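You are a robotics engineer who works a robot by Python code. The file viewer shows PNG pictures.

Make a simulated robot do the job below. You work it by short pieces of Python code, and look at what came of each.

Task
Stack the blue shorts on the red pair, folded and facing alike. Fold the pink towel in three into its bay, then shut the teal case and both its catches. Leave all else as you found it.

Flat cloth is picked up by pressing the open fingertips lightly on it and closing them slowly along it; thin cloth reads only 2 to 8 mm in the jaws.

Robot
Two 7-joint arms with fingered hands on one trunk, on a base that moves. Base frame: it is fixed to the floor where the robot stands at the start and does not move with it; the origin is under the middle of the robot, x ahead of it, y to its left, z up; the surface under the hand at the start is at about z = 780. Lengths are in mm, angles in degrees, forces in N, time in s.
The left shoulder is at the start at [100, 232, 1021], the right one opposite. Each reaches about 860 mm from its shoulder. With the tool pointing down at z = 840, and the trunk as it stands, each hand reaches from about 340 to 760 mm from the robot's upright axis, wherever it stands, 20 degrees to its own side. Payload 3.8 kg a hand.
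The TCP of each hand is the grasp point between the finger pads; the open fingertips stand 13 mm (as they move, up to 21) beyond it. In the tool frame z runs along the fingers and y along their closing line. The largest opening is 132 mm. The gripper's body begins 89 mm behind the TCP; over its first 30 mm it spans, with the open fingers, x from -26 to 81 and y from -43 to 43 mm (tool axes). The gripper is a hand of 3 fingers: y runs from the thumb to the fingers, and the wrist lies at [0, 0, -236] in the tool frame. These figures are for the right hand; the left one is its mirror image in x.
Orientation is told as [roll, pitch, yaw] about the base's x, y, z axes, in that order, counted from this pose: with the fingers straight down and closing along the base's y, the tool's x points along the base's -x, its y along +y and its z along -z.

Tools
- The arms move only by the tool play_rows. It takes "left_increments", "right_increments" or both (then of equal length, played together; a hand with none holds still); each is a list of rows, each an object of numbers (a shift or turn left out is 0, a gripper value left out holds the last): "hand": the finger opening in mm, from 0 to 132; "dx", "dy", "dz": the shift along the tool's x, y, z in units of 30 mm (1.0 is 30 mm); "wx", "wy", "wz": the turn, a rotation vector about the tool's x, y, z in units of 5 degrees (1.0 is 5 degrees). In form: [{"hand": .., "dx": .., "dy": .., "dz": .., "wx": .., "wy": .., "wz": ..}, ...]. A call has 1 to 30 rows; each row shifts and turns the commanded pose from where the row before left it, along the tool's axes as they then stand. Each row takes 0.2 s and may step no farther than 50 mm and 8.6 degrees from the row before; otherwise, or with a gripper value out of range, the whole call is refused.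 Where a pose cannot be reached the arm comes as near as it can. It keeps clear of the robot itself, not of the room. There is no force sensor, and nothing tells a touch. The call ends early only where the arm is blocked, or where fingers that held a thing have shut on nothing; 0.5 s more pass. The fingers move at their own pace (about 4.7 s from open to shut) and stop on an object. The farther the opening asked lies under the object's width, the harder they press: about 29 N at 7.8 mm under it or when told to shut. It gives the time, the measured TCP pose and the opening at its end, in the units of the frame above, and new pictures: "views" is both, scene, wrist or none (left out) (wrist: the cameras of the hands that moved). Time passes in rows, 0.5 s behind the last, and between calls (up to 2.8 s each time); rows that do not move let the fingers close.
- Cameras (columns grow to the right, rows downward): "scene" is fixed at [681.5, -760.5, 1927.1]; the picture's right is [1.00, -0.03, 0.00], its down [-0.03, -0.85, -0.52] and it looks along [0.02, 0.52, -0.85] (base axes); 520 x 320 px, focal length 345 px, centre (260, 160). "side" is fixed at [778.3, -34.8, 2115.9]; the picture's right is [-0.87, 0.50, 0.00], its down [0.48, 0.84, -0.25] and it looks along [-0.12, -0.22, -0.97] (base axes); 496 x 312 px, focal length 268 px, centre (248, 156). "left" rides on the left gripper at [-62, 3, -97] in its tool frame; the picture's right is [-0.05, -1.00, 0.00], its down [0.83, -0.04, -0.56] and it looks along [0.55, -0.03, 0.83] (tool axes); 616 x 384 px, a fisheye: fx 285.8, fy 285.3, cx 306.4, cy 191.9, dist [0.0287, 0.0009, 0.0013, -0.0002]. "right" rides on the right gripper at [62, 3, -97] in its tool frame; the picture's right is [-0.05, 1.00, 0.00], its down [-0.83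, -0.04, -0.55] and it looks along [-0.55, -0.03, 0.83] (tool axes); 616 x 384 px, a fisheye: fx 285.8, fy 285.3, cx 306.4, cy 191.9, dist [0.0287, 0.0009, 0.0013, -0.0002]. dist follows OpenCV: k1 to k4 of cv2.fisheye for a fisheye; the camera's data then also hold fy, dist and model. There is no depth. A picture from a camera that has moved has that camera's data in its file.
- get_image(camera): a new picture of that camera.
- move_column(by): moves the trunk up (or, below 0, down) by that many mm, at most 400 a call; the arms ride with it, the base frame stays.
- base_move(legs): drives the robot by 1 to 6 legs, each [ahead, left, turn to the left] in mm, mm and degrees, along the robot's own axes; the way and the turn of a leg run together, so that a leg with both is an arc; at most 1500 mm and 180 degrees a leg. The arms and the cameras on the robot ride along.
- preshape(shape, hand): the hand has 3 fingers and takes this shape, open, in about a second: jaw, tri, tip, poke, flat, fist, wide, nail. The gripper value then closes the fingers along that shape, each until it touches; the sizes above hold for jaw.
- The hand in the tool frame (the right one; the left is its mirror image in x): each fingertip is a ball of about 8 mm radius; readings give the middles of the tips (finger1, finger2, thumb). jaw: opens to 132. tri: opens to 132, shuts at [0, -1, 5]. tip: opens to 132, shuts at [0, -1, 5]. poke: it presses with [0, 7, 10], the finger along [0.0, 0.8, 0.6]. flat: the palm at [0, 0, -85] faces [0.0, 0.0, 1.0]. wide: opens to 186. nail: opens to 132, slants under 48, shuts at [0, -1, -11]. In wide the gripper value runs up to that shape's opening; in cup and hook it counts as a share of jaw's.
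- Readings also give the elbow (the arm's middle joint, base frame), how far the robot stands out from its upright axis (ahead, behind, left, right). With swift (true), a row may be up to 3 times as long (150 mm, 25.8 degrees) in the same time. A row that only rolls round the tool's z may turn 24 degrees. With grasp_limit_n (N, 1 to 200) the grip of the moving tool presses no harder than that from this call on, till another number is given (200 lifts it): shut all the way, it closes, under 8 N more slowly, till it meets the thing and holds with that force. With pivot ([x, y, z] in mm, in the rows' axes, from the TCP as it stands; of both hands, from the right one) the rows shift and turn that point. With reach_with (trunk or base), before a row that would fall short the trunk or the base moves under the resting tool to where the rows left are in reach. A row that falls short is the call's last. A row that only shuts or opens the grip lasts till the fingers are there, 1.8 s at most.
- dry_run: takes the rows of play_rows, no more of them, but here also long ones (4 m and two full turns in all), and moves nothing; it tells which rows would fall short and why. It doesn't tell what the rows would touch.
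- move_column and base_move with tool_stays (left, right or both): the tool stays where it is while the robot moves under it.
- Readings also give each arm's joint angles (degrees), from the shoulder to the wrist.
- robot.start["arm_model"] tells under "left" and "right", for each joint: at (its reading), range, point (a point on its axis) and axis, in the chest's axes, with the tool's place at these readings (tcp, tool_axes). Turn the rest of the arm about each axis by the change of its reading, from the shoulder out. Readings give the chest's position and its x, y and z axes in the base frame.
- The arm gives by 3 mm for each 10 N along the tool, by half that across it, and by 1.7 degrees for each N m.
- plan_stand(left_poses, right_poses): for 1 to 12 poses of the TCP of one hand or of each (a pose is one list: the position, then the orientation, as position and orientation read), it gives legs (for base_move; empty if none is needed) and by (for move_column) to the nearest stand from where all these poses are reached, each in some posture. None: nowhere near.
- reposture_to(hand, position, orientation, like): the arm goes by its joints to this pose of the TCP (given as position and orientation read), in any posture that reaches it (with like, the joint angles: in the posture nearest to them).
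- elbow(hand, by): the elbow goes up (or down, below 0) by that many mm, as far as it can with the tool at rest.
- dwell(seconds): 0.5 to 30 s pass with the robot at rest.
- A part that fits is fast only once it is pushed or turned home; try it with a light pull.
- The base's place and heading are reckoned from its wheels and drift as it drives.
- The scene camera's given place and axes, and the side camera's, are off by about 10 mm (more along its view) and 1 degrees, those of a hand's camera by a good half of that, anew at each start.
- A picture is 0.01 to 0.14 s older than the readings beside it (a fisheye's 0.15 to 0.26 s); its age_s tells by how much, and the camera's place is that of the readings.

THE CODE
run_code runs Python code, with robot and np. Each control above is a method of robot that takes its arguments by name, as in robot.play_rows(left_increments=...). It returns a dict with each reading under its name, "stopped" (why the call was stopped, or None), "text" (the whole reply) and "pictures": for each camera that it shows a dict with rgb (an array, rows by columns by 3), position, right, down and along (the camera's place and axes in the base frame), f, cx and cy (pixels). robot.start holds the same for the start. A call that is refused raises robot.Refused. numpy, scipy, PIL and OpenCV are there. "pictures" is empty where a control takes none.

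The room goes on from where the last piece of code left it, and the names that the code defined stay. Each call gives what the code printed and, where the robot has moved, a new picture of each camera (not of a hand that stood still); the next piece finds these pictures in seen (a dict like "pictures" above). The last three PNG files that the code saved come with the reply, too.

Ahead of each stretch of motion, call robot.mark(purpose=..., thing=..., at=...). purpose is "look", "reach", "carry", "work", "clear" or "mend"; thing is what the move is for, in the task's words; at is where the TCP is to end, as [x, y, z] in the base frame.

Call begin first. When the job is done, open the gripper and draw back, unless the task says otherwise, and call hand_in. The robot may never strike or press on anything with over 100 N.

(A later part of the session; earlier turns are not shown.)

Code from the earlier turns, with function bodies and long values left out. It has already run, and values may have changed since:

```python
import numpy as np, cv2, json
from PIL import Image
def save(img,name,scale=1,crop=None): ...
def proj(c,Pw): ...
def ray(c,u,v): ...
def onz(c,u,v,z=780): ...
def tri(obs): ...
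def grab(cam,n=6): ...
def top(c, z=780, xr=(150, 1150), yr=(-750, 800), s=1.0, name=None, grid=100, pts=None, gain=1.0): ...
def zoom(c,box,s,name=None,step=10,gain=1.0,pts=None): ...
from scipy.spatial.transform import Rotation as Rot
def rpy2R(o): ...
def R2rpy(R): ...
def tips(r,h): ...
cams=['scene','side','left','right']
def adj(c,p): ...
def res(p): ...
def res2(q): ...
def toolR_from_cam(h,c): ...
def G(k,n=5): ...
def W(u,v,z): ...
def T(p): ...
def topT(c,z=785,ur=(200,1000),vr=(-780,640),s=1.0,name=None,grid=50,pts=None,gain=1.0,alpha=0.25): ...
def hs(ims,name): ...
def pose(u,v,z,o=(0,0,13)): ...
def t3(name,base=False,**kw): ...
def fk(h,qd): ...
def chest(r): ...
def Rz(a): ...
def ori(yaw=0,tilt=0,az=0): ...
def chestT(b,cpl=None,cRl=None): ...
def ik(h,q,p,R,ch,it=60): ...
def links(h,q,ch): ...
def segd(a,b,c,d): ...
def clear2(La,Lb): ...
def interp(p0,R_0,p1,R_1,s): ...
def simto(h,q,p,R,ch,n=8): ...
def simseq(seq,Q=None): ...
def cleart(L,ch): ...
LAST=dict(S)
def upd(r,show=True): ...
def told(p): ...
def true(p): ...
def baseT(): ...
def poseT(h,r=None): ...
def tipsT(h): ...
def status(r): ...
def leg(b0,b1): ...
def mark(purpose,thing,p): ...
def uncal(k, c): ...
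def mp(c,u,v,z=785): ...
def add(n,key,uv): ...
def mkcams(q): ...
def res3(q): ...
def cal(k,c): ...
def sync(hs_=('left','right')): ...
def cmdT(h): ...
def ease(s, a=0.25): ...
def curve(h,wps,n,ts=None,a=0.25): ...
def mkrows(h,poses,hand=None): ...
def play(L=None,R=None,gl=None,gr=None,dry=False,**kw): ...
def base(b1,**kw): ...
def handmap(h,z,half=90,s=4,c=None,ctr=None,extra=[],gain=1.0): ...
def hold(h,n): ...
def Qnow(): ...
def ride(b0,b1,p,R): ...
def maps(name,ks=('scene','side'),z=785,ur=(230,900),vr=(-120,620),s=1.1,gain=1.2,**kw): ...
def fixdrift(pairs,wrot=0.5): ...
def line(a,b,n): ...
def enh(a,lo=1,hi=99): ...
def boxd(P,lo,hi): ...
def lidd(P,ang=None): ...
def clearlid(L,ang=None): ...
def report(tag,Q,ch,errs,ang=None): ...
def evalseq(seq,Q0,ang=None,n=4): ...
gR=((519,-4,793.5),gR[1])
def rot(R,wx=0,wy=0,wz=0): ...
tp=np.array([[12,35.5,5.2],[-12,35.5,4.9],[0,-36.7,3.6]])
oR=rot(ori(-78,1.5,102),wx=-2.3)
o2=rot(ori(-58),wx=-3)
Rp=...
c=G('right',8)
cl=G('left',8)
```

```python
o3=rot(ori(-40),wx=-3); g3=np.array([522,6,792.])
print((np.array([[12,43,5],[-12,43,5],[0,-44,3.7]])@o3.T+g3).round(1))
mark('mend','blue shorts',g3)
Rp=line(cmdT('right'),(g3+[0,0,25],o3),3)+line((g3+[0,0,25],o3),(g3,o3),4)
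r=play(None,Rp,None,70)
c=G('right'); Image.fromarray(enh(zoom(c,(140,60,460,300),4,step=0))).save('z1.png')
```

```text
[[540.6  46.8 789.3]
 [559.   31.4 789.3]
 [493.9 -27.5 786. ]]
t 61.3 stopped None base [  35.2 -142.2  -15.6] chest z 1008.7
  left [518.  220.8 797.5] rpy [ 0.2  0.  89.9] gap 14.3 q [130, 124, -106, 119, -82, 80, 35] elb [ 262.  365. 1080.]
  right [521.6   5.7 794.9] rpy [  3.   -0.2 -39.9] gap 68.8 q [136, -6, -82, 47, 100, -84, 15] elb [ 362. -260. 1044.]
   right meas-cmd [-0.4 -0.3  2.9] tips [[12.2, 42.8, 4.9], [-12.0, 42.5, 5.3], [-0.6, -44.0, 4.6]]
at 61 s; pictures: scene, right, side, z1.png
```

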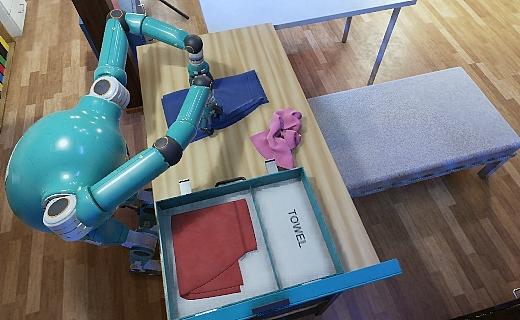

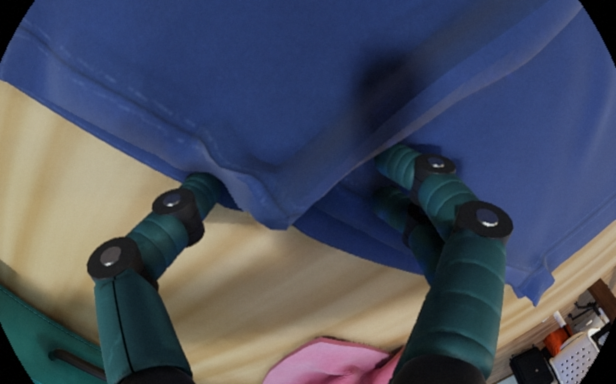

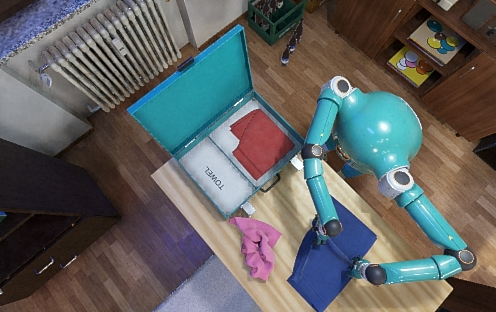

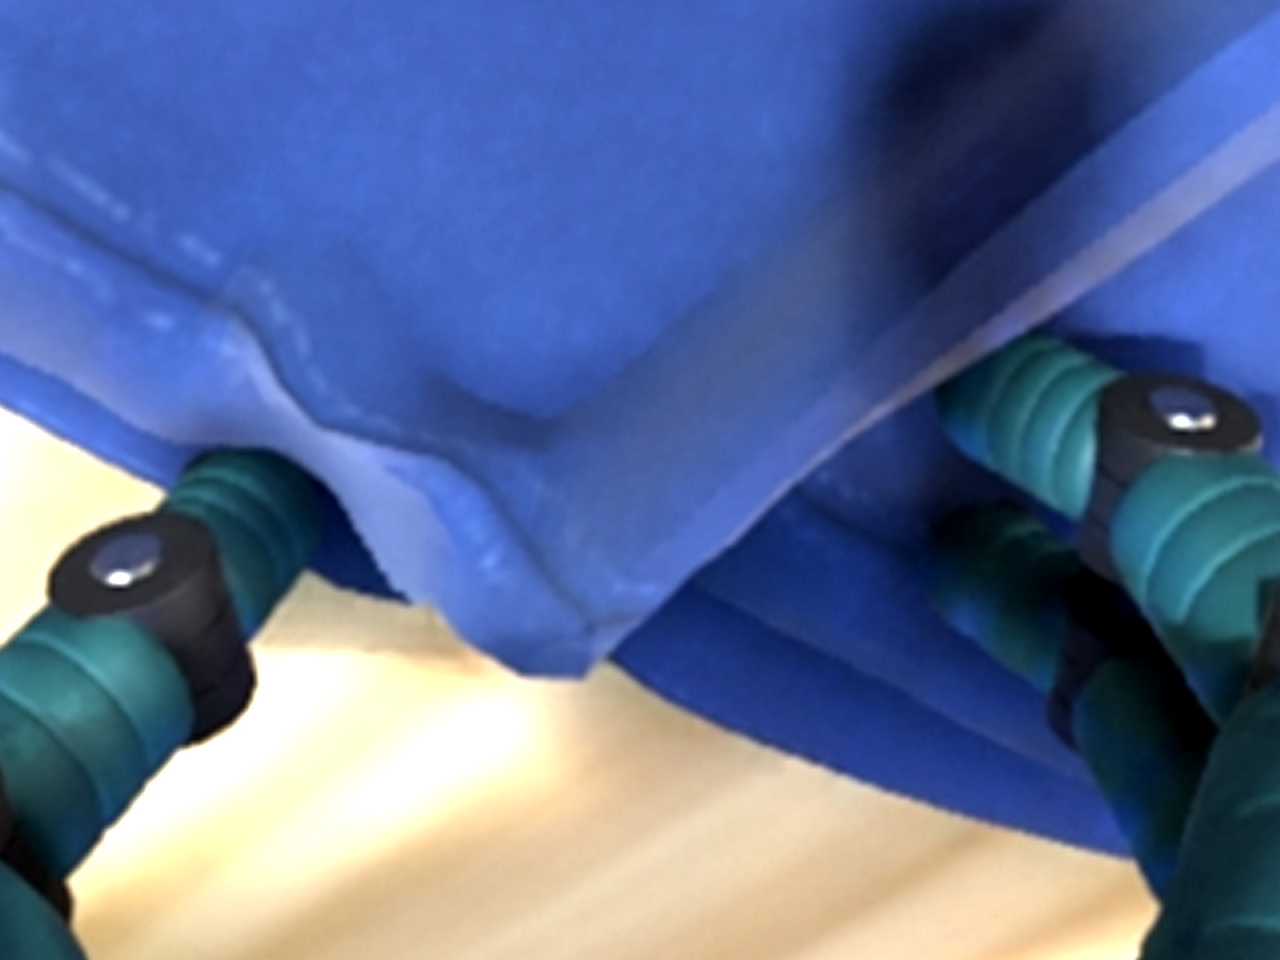

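```python
g=[63,56,49,42,35,28,21,14,7,0]
r=play(None,hold('right',10),None,g)
c=G('right'); Image.fromarray(enh(zoom(c,(140,60,460,300),4,step=0))).save('z1.png')
Image.fromarray(np.vstack([enh(topT(G(k),z=785,ur=(290,830),vr=(-110,300),s=1.7,grid=50,alpha=0.12)) for k in('scene','side')])).save('z2.png')
```

```text
t 65.7 stopped None base [  35.2 -142.2  -15.6] chest z 1008.6
  left [518.4 219.9 797.6] rpy [ 0.1  0.1 89.8] gap 14.2 q [130, 124, -106, 119, -82, 80, 35] elb [ 262.  365. 1080.]
  right [522.2   8.3 794.5] rpy [  3.5   0.  -39.9] gap 15.4 q [136, -6, -82, 47, 100, -83, 15] elb [ 363. -261. 1044.]
   right meas-cmd [0.2 2.3 2.5] tips [[11.1, 14.7, 4.0], [-12.1, 12.0, 3.6], [-0.5, -7.6, 0.2]]
at 66 s; pictures: scene, right, side, z1.png, z2.png
```

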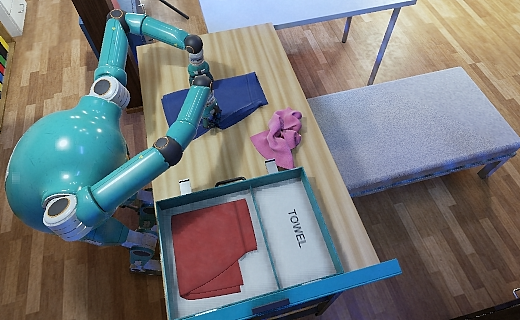

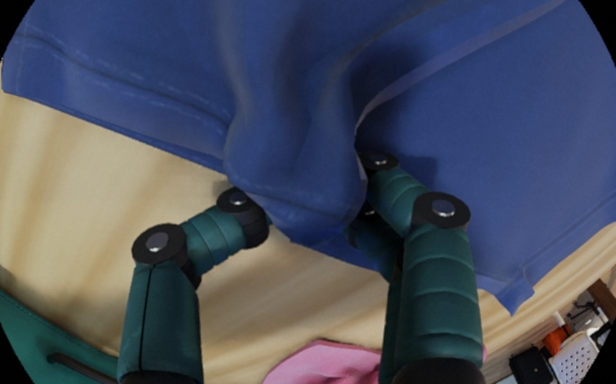

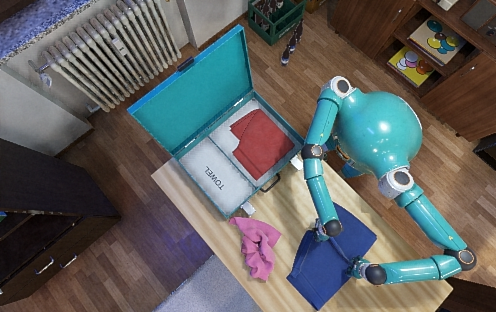

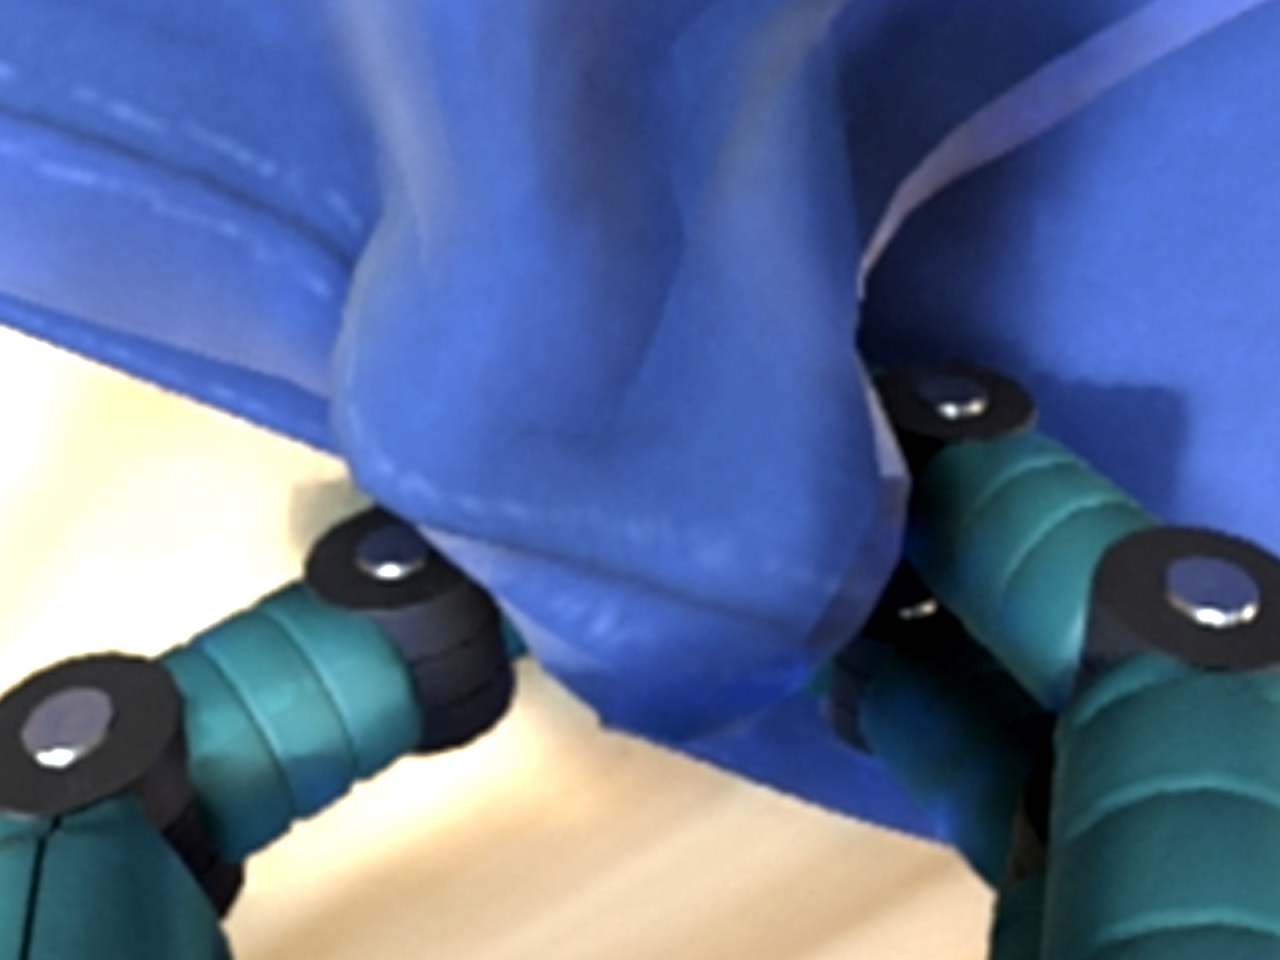

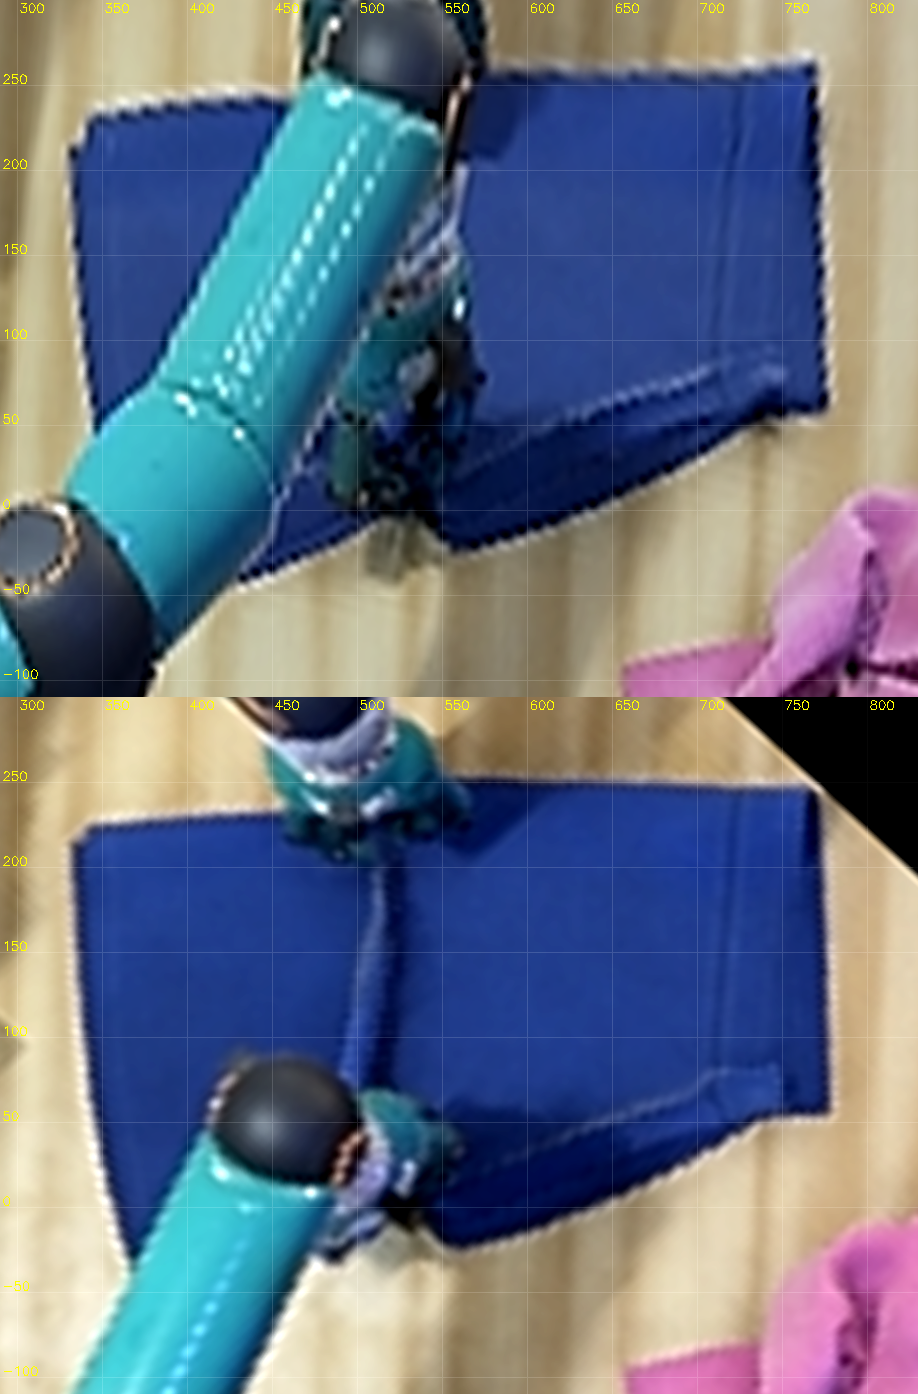

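```python
mark('carry','blue shorts',(519,8,920))
r=play(curve('left',[((519,220,920),ori(90,10,-20))],8),curve('right',[((521,9,920),ori(-48,8,20))],8))
hs([zoom(G('scene',8),(140,50,300,170),5,step=0,gain=1.5),zoom(G('side',8),(270,180,400,312),5,step=0,gain=1.5)],'z1.png')
```

```text
t 67.8 stopped None base [  35.2 -142.2  -15.6] chest z 1008.9
  left [519.1 220.  919.8] rpy [-9.4  3.5 89.8] gap 12.4 q [137, 131, -88, 119, -75, 94, 34] elb [ 227.  373. 1073.]
  right [520.6  10.  920.4] rpy [  7.3  -3.1 -47.9] gap 12.5 q [148, -2, -76, 48, 103, -90, 24] elb [ 348. -261. 1116.]
   left meas-cmd [ 0.1  0.  -0.2] tips [[-11.9, 10.2, 2.8], [12.4, 9.3, 3.2], [-0.4, -8.2, 1.3]]
   right meas-cmd [-0.4  1.   0.4] tips [[12.0, 11.8, 3.8], [-11.5, 12.0, 4.3], [0.3, -8.0, 1.0]]
at 68 s; pictures: scene, right, left, side, z1.png
```

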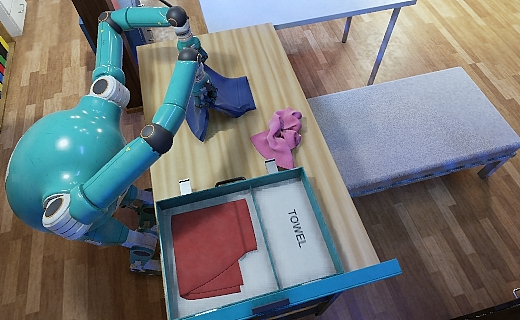

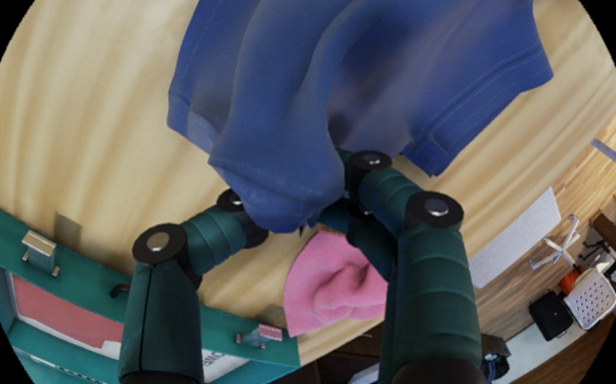

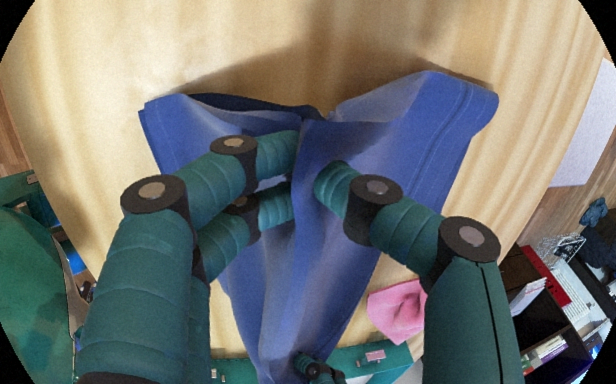

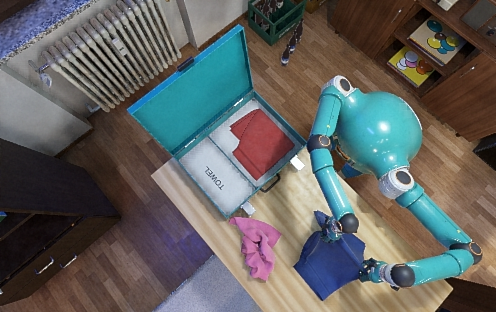

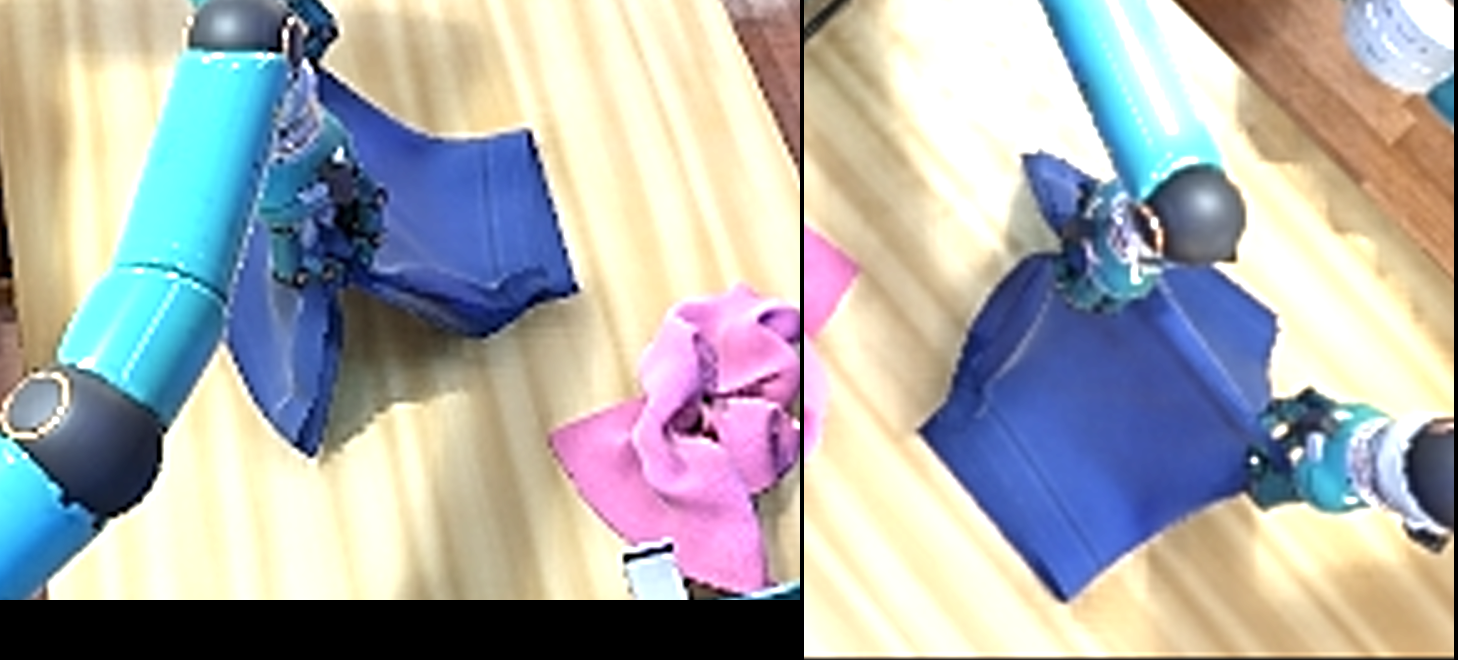

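```python
def simpath(Lp,Rp,every=4,ang=None,b=None,Q=None):
    Q=Q or Qnow(); ch=chestT(baseT() if b is None else b,*chestloc()); n=len(Lp or Rp)
    for i in range(n):
        e=0
        for h,ps in(('left',Lp),('right',Rp)):
            if ps: Q[h],ep,er=ik(h,Q[h],*ps[i],ch); e=max(e,ep+3*er)
        if i%every==every-1 or i==n-1:
            L={h:links(h,Q[h],ch) for h in Q}
            print(i,'err %.0f arms %.0f torso %.0f lid %d/%d'%(e,clear2(L['left'],L['right']),min(cleart(L[h],ch) for h in L),min(clearlid(L['left'],ang)),min(clearlid(L['right'],ang))),Q['left'].round().astype(int).tolist(),Q['right'].round().astype(int).tolist(),'eL',L['left'][0][1].round(),'eR',L['right'][0][1].round())
    return Q
def chestloc():
    x,y,a=LAST['robot x, y, heading']; c,Rc=chest(LAST); return Rz(-a)@(c-np.array([x,y,0])),Rz(-a)@Rc
Lw=[((519,205,1070),ori(90,30,-30)),((528,20,1150),ori(90,40,-30)),((545,-260,1150),ori(90,40,-35)),((560,-388,1125),ori(90,36,-40))]
Rw=[((520,-5,1070),ori(-52,22,20)),((528,-190,1150),ori(-52,30,10)),((545,-470,1150),ori(-52,30,-10)),((560,-598,1125),ori(-52,28,-20))]
ts=[0.2,0.47,0.83,1]
Lp=curve('left',Lw,28,ts); Rp=curve('right',Rw,28,ts)
Q=simpath(Lp,Rp); print([ (p[0].round(0).tolist()) for p in Rp[8:16]])
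play(Lp,Rp,dry=True)
```

```text
3 err 0 arms 119 torso 230 lid 736/346 [141, 132, -81, 117, -72, 98, 34] [152, 2, -74, 50, 103, -91, 27] eL [ 224.  374. 1070.] eR [ 342. -271. 1144.]
7 err 0 arms 134 torso 259 lid 736/347 [148, 130, -69, 111, -67, 102, 36] [160, 9, -71, 55, 102, -91, 31] eL [ 234.  373. 1069.] eR [ 321. -297. 1201.]
11 err 0 arms 136 torso 323 lid 737/301 [151, 111, -60, 115, -67, 100, 61] [160, 31, -69, 74, 101, -95, 29] eL [ 316.  338. 1119.] eR [ 313. -414. 1233.]
15 err 0 arms 133 torso 363 lid 654/192 [152, 89, -61, 116, -75, 95, 82] [156, 51, -69, 87, 101, -98, 21] eL [ 398.  256. 1170.] eR [ 286. -525. 1221.]
19 err 0 arms 127 torso 367 lid 506/117 [154, 64, -67, 104, -84, 92, 93] [152, 66, -70, 87, 97, -101, 3] eL [ 447.  130. 1206.] eR [ 245. -598. 1197.]
23 err 0 arms 122 torso 351 lid 384/88 [154, 44, -71, 83, -88, 88, 92] [148, 73, -73, 80, 93, -101, -15] eL [ 452.   17. 1210.] eR [ 221. -630. 1177.]
27 err 0 arms 121 torso 337 lid 342/82 [153, 37, -72, 75, -89, 87, 90] [147, 75, -74, 76, 91, -100, -21] eL [ 448.  -22. 1204.] eR [ 218. -637. 1170.]
[[521.0, -26.0, 1097.0], [522.0, -57.0, 1116.0], [524.0, -96.0, 1132.0], [525.0, -137.0, 1143.0], [527.0, -177.0, 1149.0], [529.0, -212.0, 1150.0], [531.0, -248.0, 1150.0], [533.0, -285.0, 1150.0]]
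DRY max step 43 mm 4.5 deg: every row is in reach
left fingertips at the last pose, as now bent (base frame): [[623.0, -245.0, 1114.0], [626.0, -267.0, 1124.0], [638.0, -250.0, 1129.0]]
right fingertips at the last pose, as now bent (base frame): [[679.0, -440.0, 1119.0], [695.0, -455.0, 1129.0], [674.0, -463.0, 1122.0]]
at 68 s; pictures: scene, side
```

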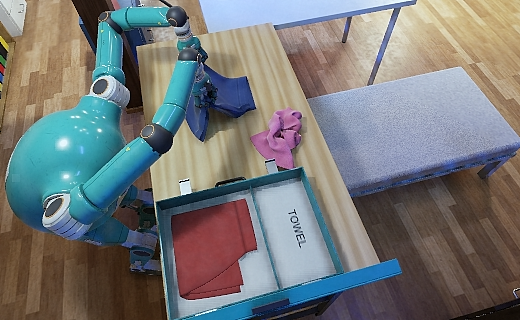

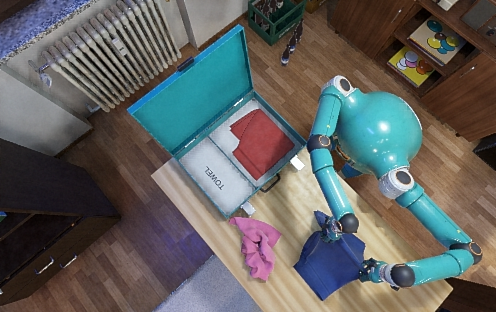

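```python
Lw[-1]=((560,-388,1135),Lw[-1][1]); Rw[-1]=((560,-598,1135),Rw[-1][1])
mark('carry','blue shorts',Rw[-1][0])
r=play(curve('left',Lw,28,ts),curve('right',Rw,28,ts))
C9={k:G(k) for k in cams}
hs([zoom(C9['scene'],(140,110,330,320),4,step=0,gain=1.4),zoom(C9['side'],(180,60,340,220),5,step=0,gain=1.4)],'z1.png')
```

```text
t 73.9 stopped None base [  35.2 -142.2  -15.6] chest z 1007.5
  left [ 559.6 -389.3 1134.5] rpy [-29.4  22.   84.2] gap 11.3 q [153, 36, -69, 72, -90, 89, 89] elb [ 446.  -29. 1202.]
  right [ 559.8 -597.7 1134.7] rpy [ 16.  -23.5 -55.1] gap 12.2 q [147, 74, -72, 74, 90, -102, -22] elb [ 221. -633. 1170.]
   left meas-cmd [-0.4 -1.3 -0.5] tips [[-12.6, 8.9, 3.3], [12.1, 10.4, 4.2], [-0.4, -8.2, 1.3]]
   right meas-cmd [-0.2  0.3 -0.3] tips [[12.0, 11.8, 3.8], [-11.5, 12.0, 4.3], [0.3, -8.0, 1.0]]
at 75 s; pictures: scene, right, left, side, z1.png
```

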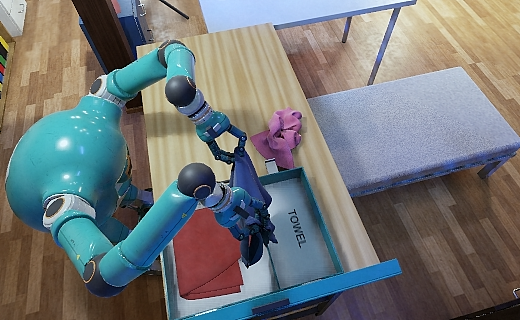

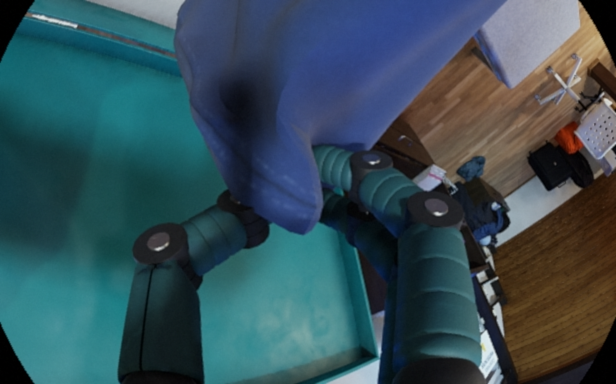

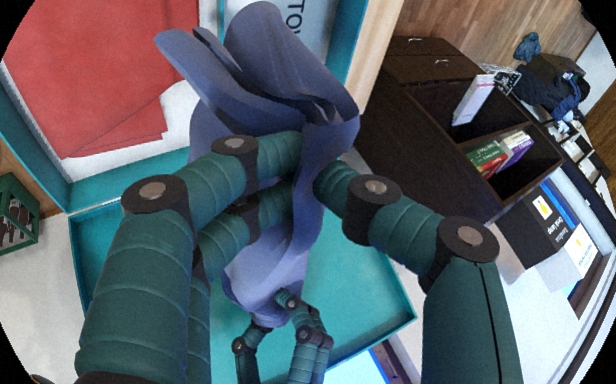

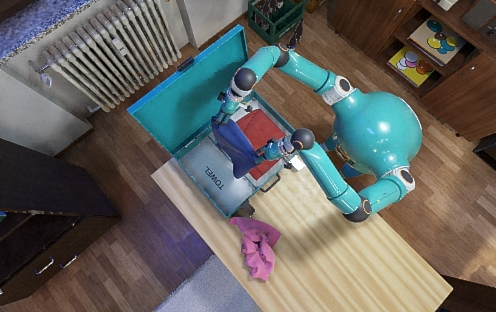

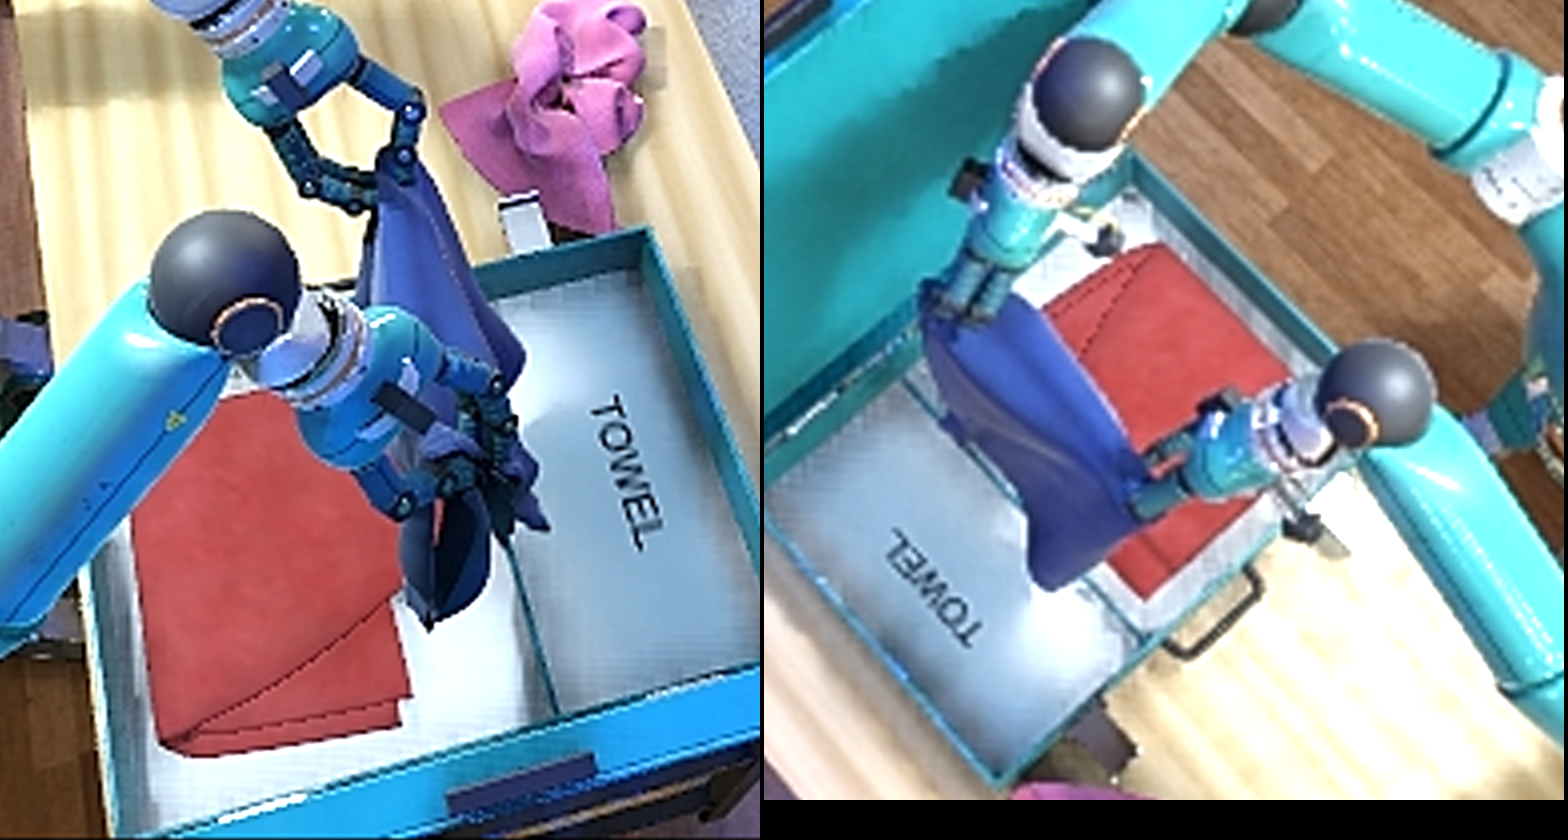

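```python
def t3(name,C,**kw):
    p,e=tri([(C[k],*uv) for k,uv in kw.items()]); print(name,T(p).round(0),[x.tolist() for x in e]); return T(p)
t3('waist +v',C9,scene=(270,203),side=(235.5,177.5),left=(268,3))
t3('waist +v b',C9,scene=(270,203),side=(235.5,177.5))
t3('waist -v',C9,scene=(277,242),side=(216.2,145))
hs([zoom(C9['scene'],(215,140,300,280),7,gain=1.8),zoom(C9['side'],(205,105,280,190),10,gain=1.8)],'z1.png')
zoom(C9['left'],(140,0,380,180),5,'z2.png',step=20,gain=1.2)
topT(C9['left'],z=797,ur=(240,700),vr=(-740,-300),s=2,name='z3.png')
```

```text
waist +v [ 645. -428.  860.] [[0.0, -0.5], [-0.2, 0.7], [-2.8, 2.7]]
waist +v b [ 643. -430.  862.] [[-0.3, -0.0], [-0.2, 0.1]]
waist -v [ 616. -589.  941.] [[-1.0, -0.1], [-0.6, 0.2]]
at 75 s; pictures: z1.png, z2.png, z3.png
```

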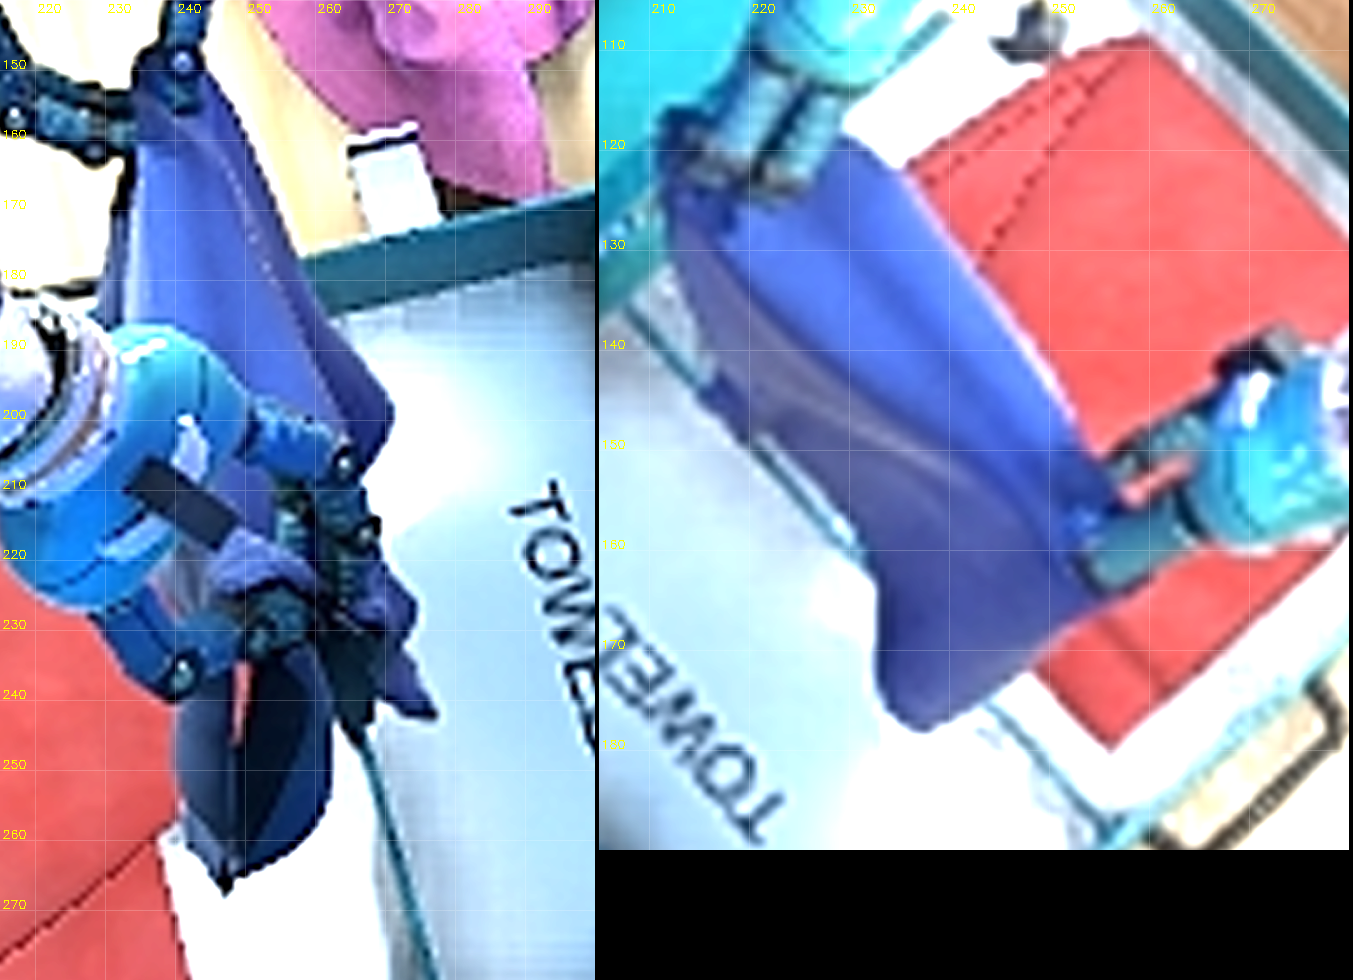

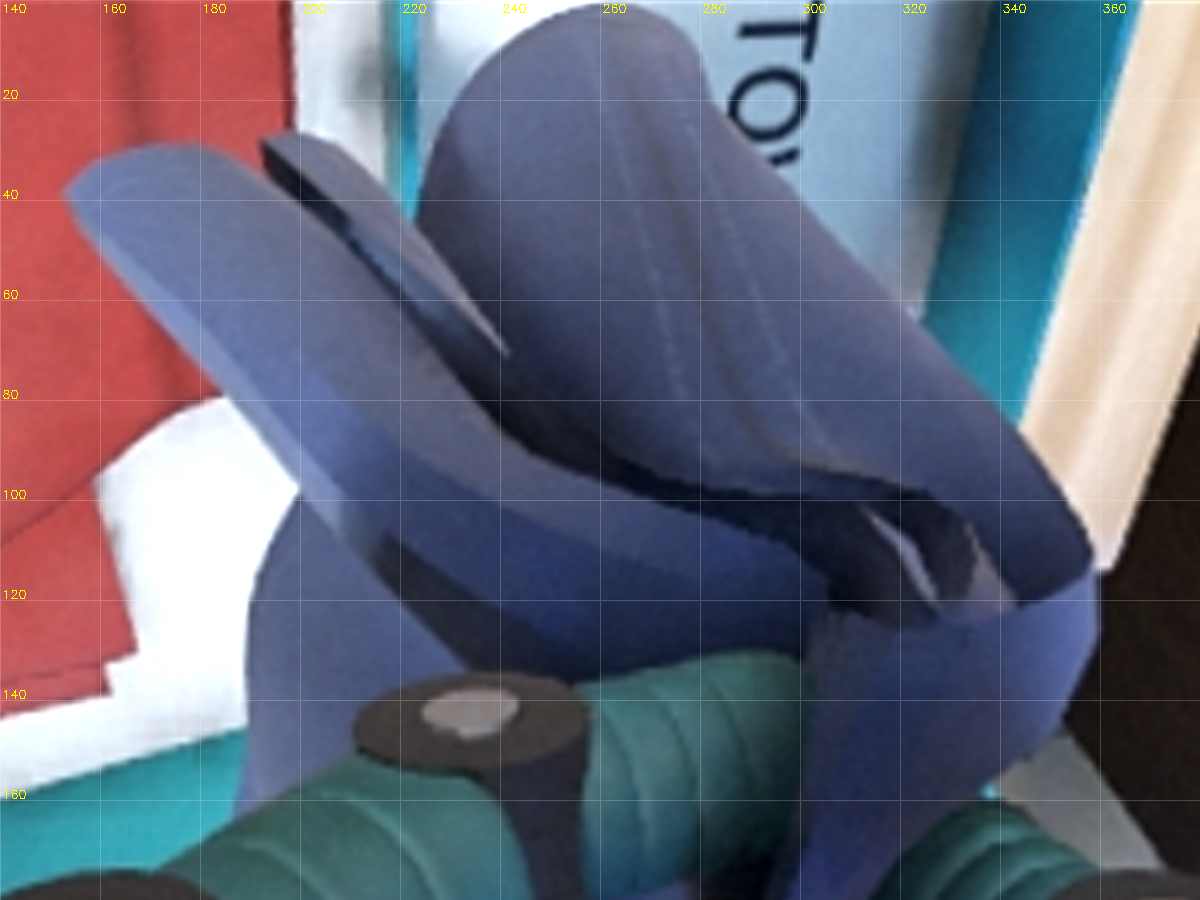

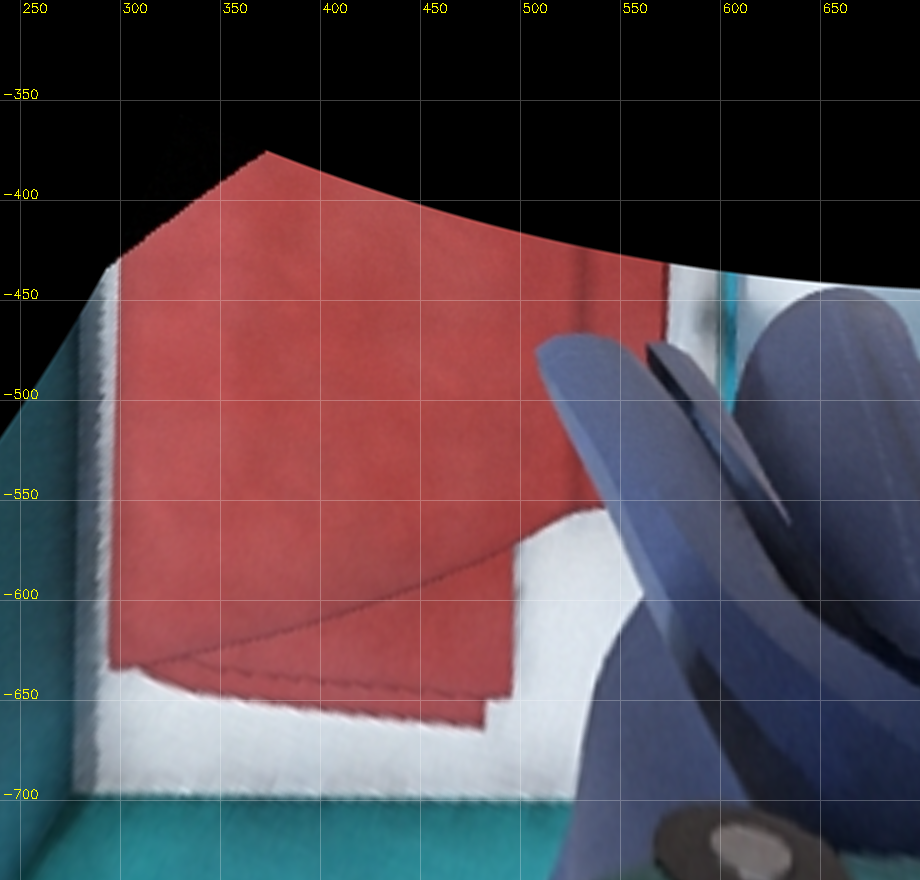

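```python
Lw=[((556,-380,1060),ori(90,30,-35)),((515,-380,982),ori(90,28,-30)),((410,-382,905),ori(90,22,-30))]
Rw=[((562,-590,1060),ori(-52,25,-20)),((528,-590,982),ori(-52,22,-25)),((424,-592,905),ori(-52,16,-30))]
ts=[0.25,0.55,1]
Lp=curve('left',Lw,15,ts); Rp=curve('right',Rw,15,ts); Q=simpath(Lp,Rp)
mark('carry','blue shorts',(335,-594,868))
r=play(Lp,Rp)
C9={k:G(k) for k in cams}
hs([topT(C9[k],z=810,ur=(240,720),vr=(-740,-280),s=1.8,gain=1.4) for k in('scene','side')],'z1.png')
```

```text
3 err 0 arms 114 torso 335 lid 341/69 [149, 36, -71, 78, -90, 89, 92] [141, 76, -73, 82, 91, -98, -17] eL [ 460.  -25. 1182.] eR [ 218. -648. 1149.]
7 err 0 arms 104 torso 313 lid 325/59 [144, 35, -75, 92, -93, 88, 105] [133, 84, -75, 98, 92, -91, -10] eL [ 473.  -33. 1153.] eR [ 189. -676. 1119.]
11 err 0 arms 101 torso 256 lid 313/68 [142, 30, -77, 101, -93, 87, 119] [127, 95, -77, 114, 94, -88, -5] eL [ 472.  -58. 1135.] eR [ 132. -698. 1104.]
14 err 0 arms 100 torso 228 lid 310/76 [142, 28, -77, 104, -92, 88, 123] [126, 100, -77, 120, 95, -87, -4] eL [ 468.  -71. 1132.] eR [ 107. -703. 1102.]
t 78.5 stopped None base [  35.2 -142.2  -15.6] chest z 1007.8
  left [ 410.3 -382.9  905.6] rpy [-19.4  11.1  88. ] gap 9.9 q [142, 28, -77, 104, -92, 87, 123] elb [ 468.  -71. 1133.]
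  right [ 424.7 -591.8  904.8] rpy [  6.3 -15.3 -52.8] gap 12.1 q [125, 100, -76, 120, 94, -87, -4] elb [ 107. -703. 1102.]
   left meas-cmd [ 0.3 -0.9  0.6] tips [[-12.0, 8.9, 4.4], [12.1, 10.4, 4.2], [-0.4, -8.2, 1.3]]
   right meas-cmd [ 0.7  0.2 -0.2] tips [[12.0, 11.8, 3.8], [-11.5, 12.0, 4.3], [0.3, -8.0, 1.0]]
at 79 s; pictures: scene, right, left, side, z1.png
```

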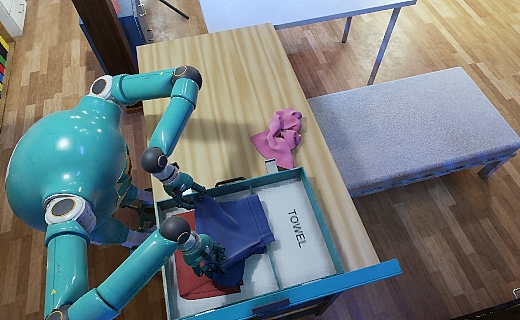

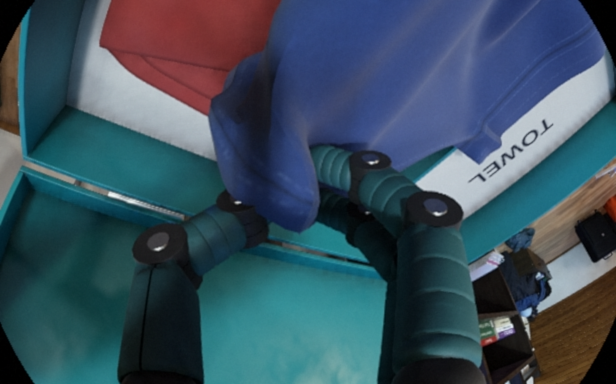

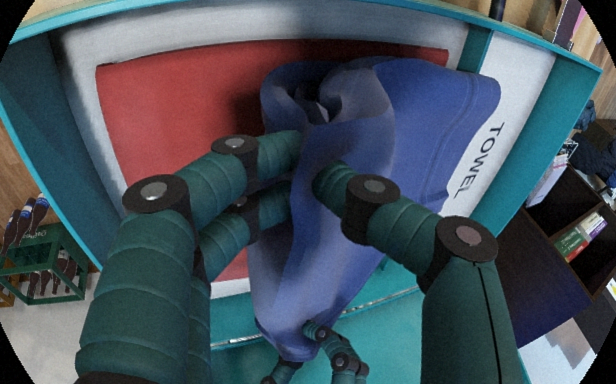

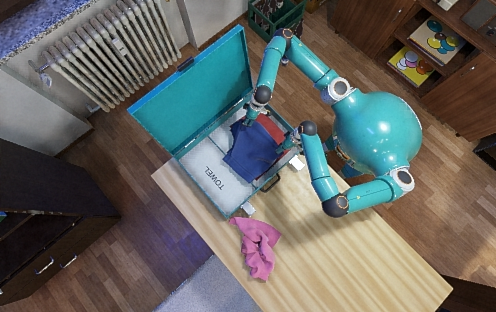

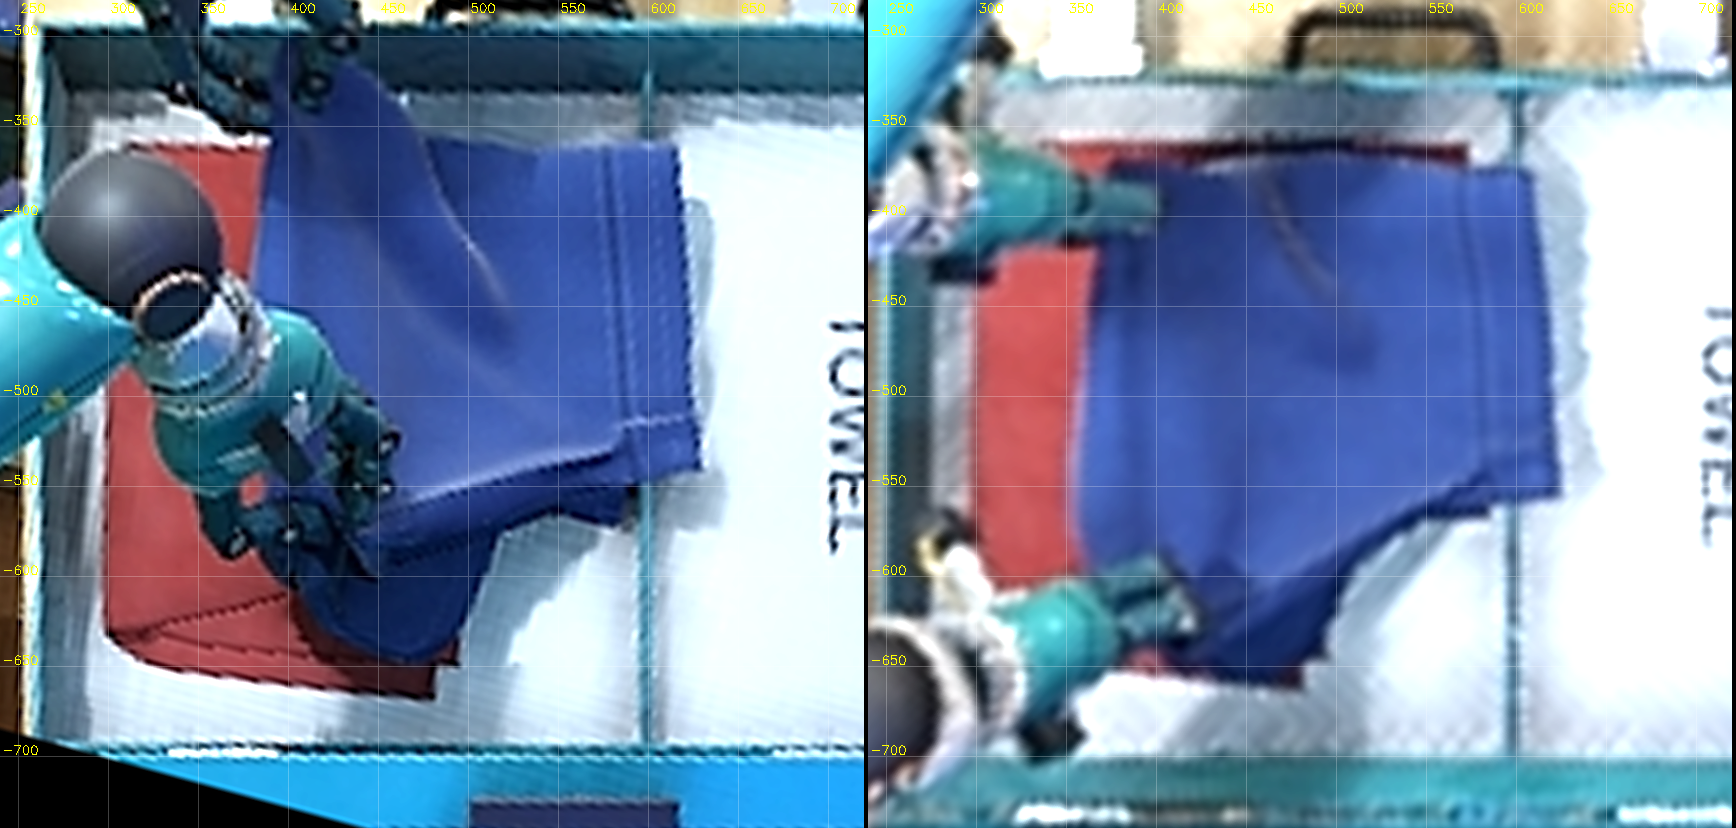

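```python
Lw=[((322,-377,868),ori(90,8,-20))]; Rw=[((336,-588,866),ori(-52,8,-30))]
Lp=curve('left',Lw,8); Rp=curve('right',Rw,8); Q=simpath(Lp,Rp)
r=play(Lp,Rp)
C9={k:G(k) for k in cams}
hs([topT(C9[k],z=810,ur=(240,720),vr=(-740,-280),s=1.8,gain=1.4) for k in('scene','side')],'z1.png')
```

```text
3 err 0 arms 97 torso 196 lid 309/87 [141, 23, -76, 102, -86, 89, 126] [123, 105, -77, 126, 98, -86, -4] eL [ 461.  -92. 1123.] eR [  74. -706. 1100.]
7 err 0 arms 95 torso 166 lid 308/98 [140, 19, -75, 101, -81, 89, 128] [121, 112, -78, 131, 101, -85, -6] eL [ 452. -114. 1110.] eR [  40. -704. 1100.]
t 80.6 stopped None base [  35.2 -142.2  -15.6] chest z 1008.0
  left [ 321.9 -377.2  868.8] rpy [-7.6  3.  89.8] gap 9.7 q [140, 19, -76, 101, -81, 89, 128] elb [ 452. -113. 1113.]
  right [ 337.  -587.1  866. ] rpy [  3.1  -7.8 -52.3] gap 12.1 q [120, 111, -77, 132, 101, -84, -5] elb [  41. -704. 1100.]
   left meas-cmd [-0.1 -0.2  0.8] tips [[-12.0, 8.9, 4.4], [12.1, 10.4, 4.2], [-0.4, -8.2, 1.3]]
   right meas-cmd [1.  0.9 0. ] tips [[12.0, 11.8, 3.8], [-11.5, 12.0, 4.3], [0.3, -8.0, 1.0]]
at 81 s; pictures: scene, right, left, side, z1.png
```

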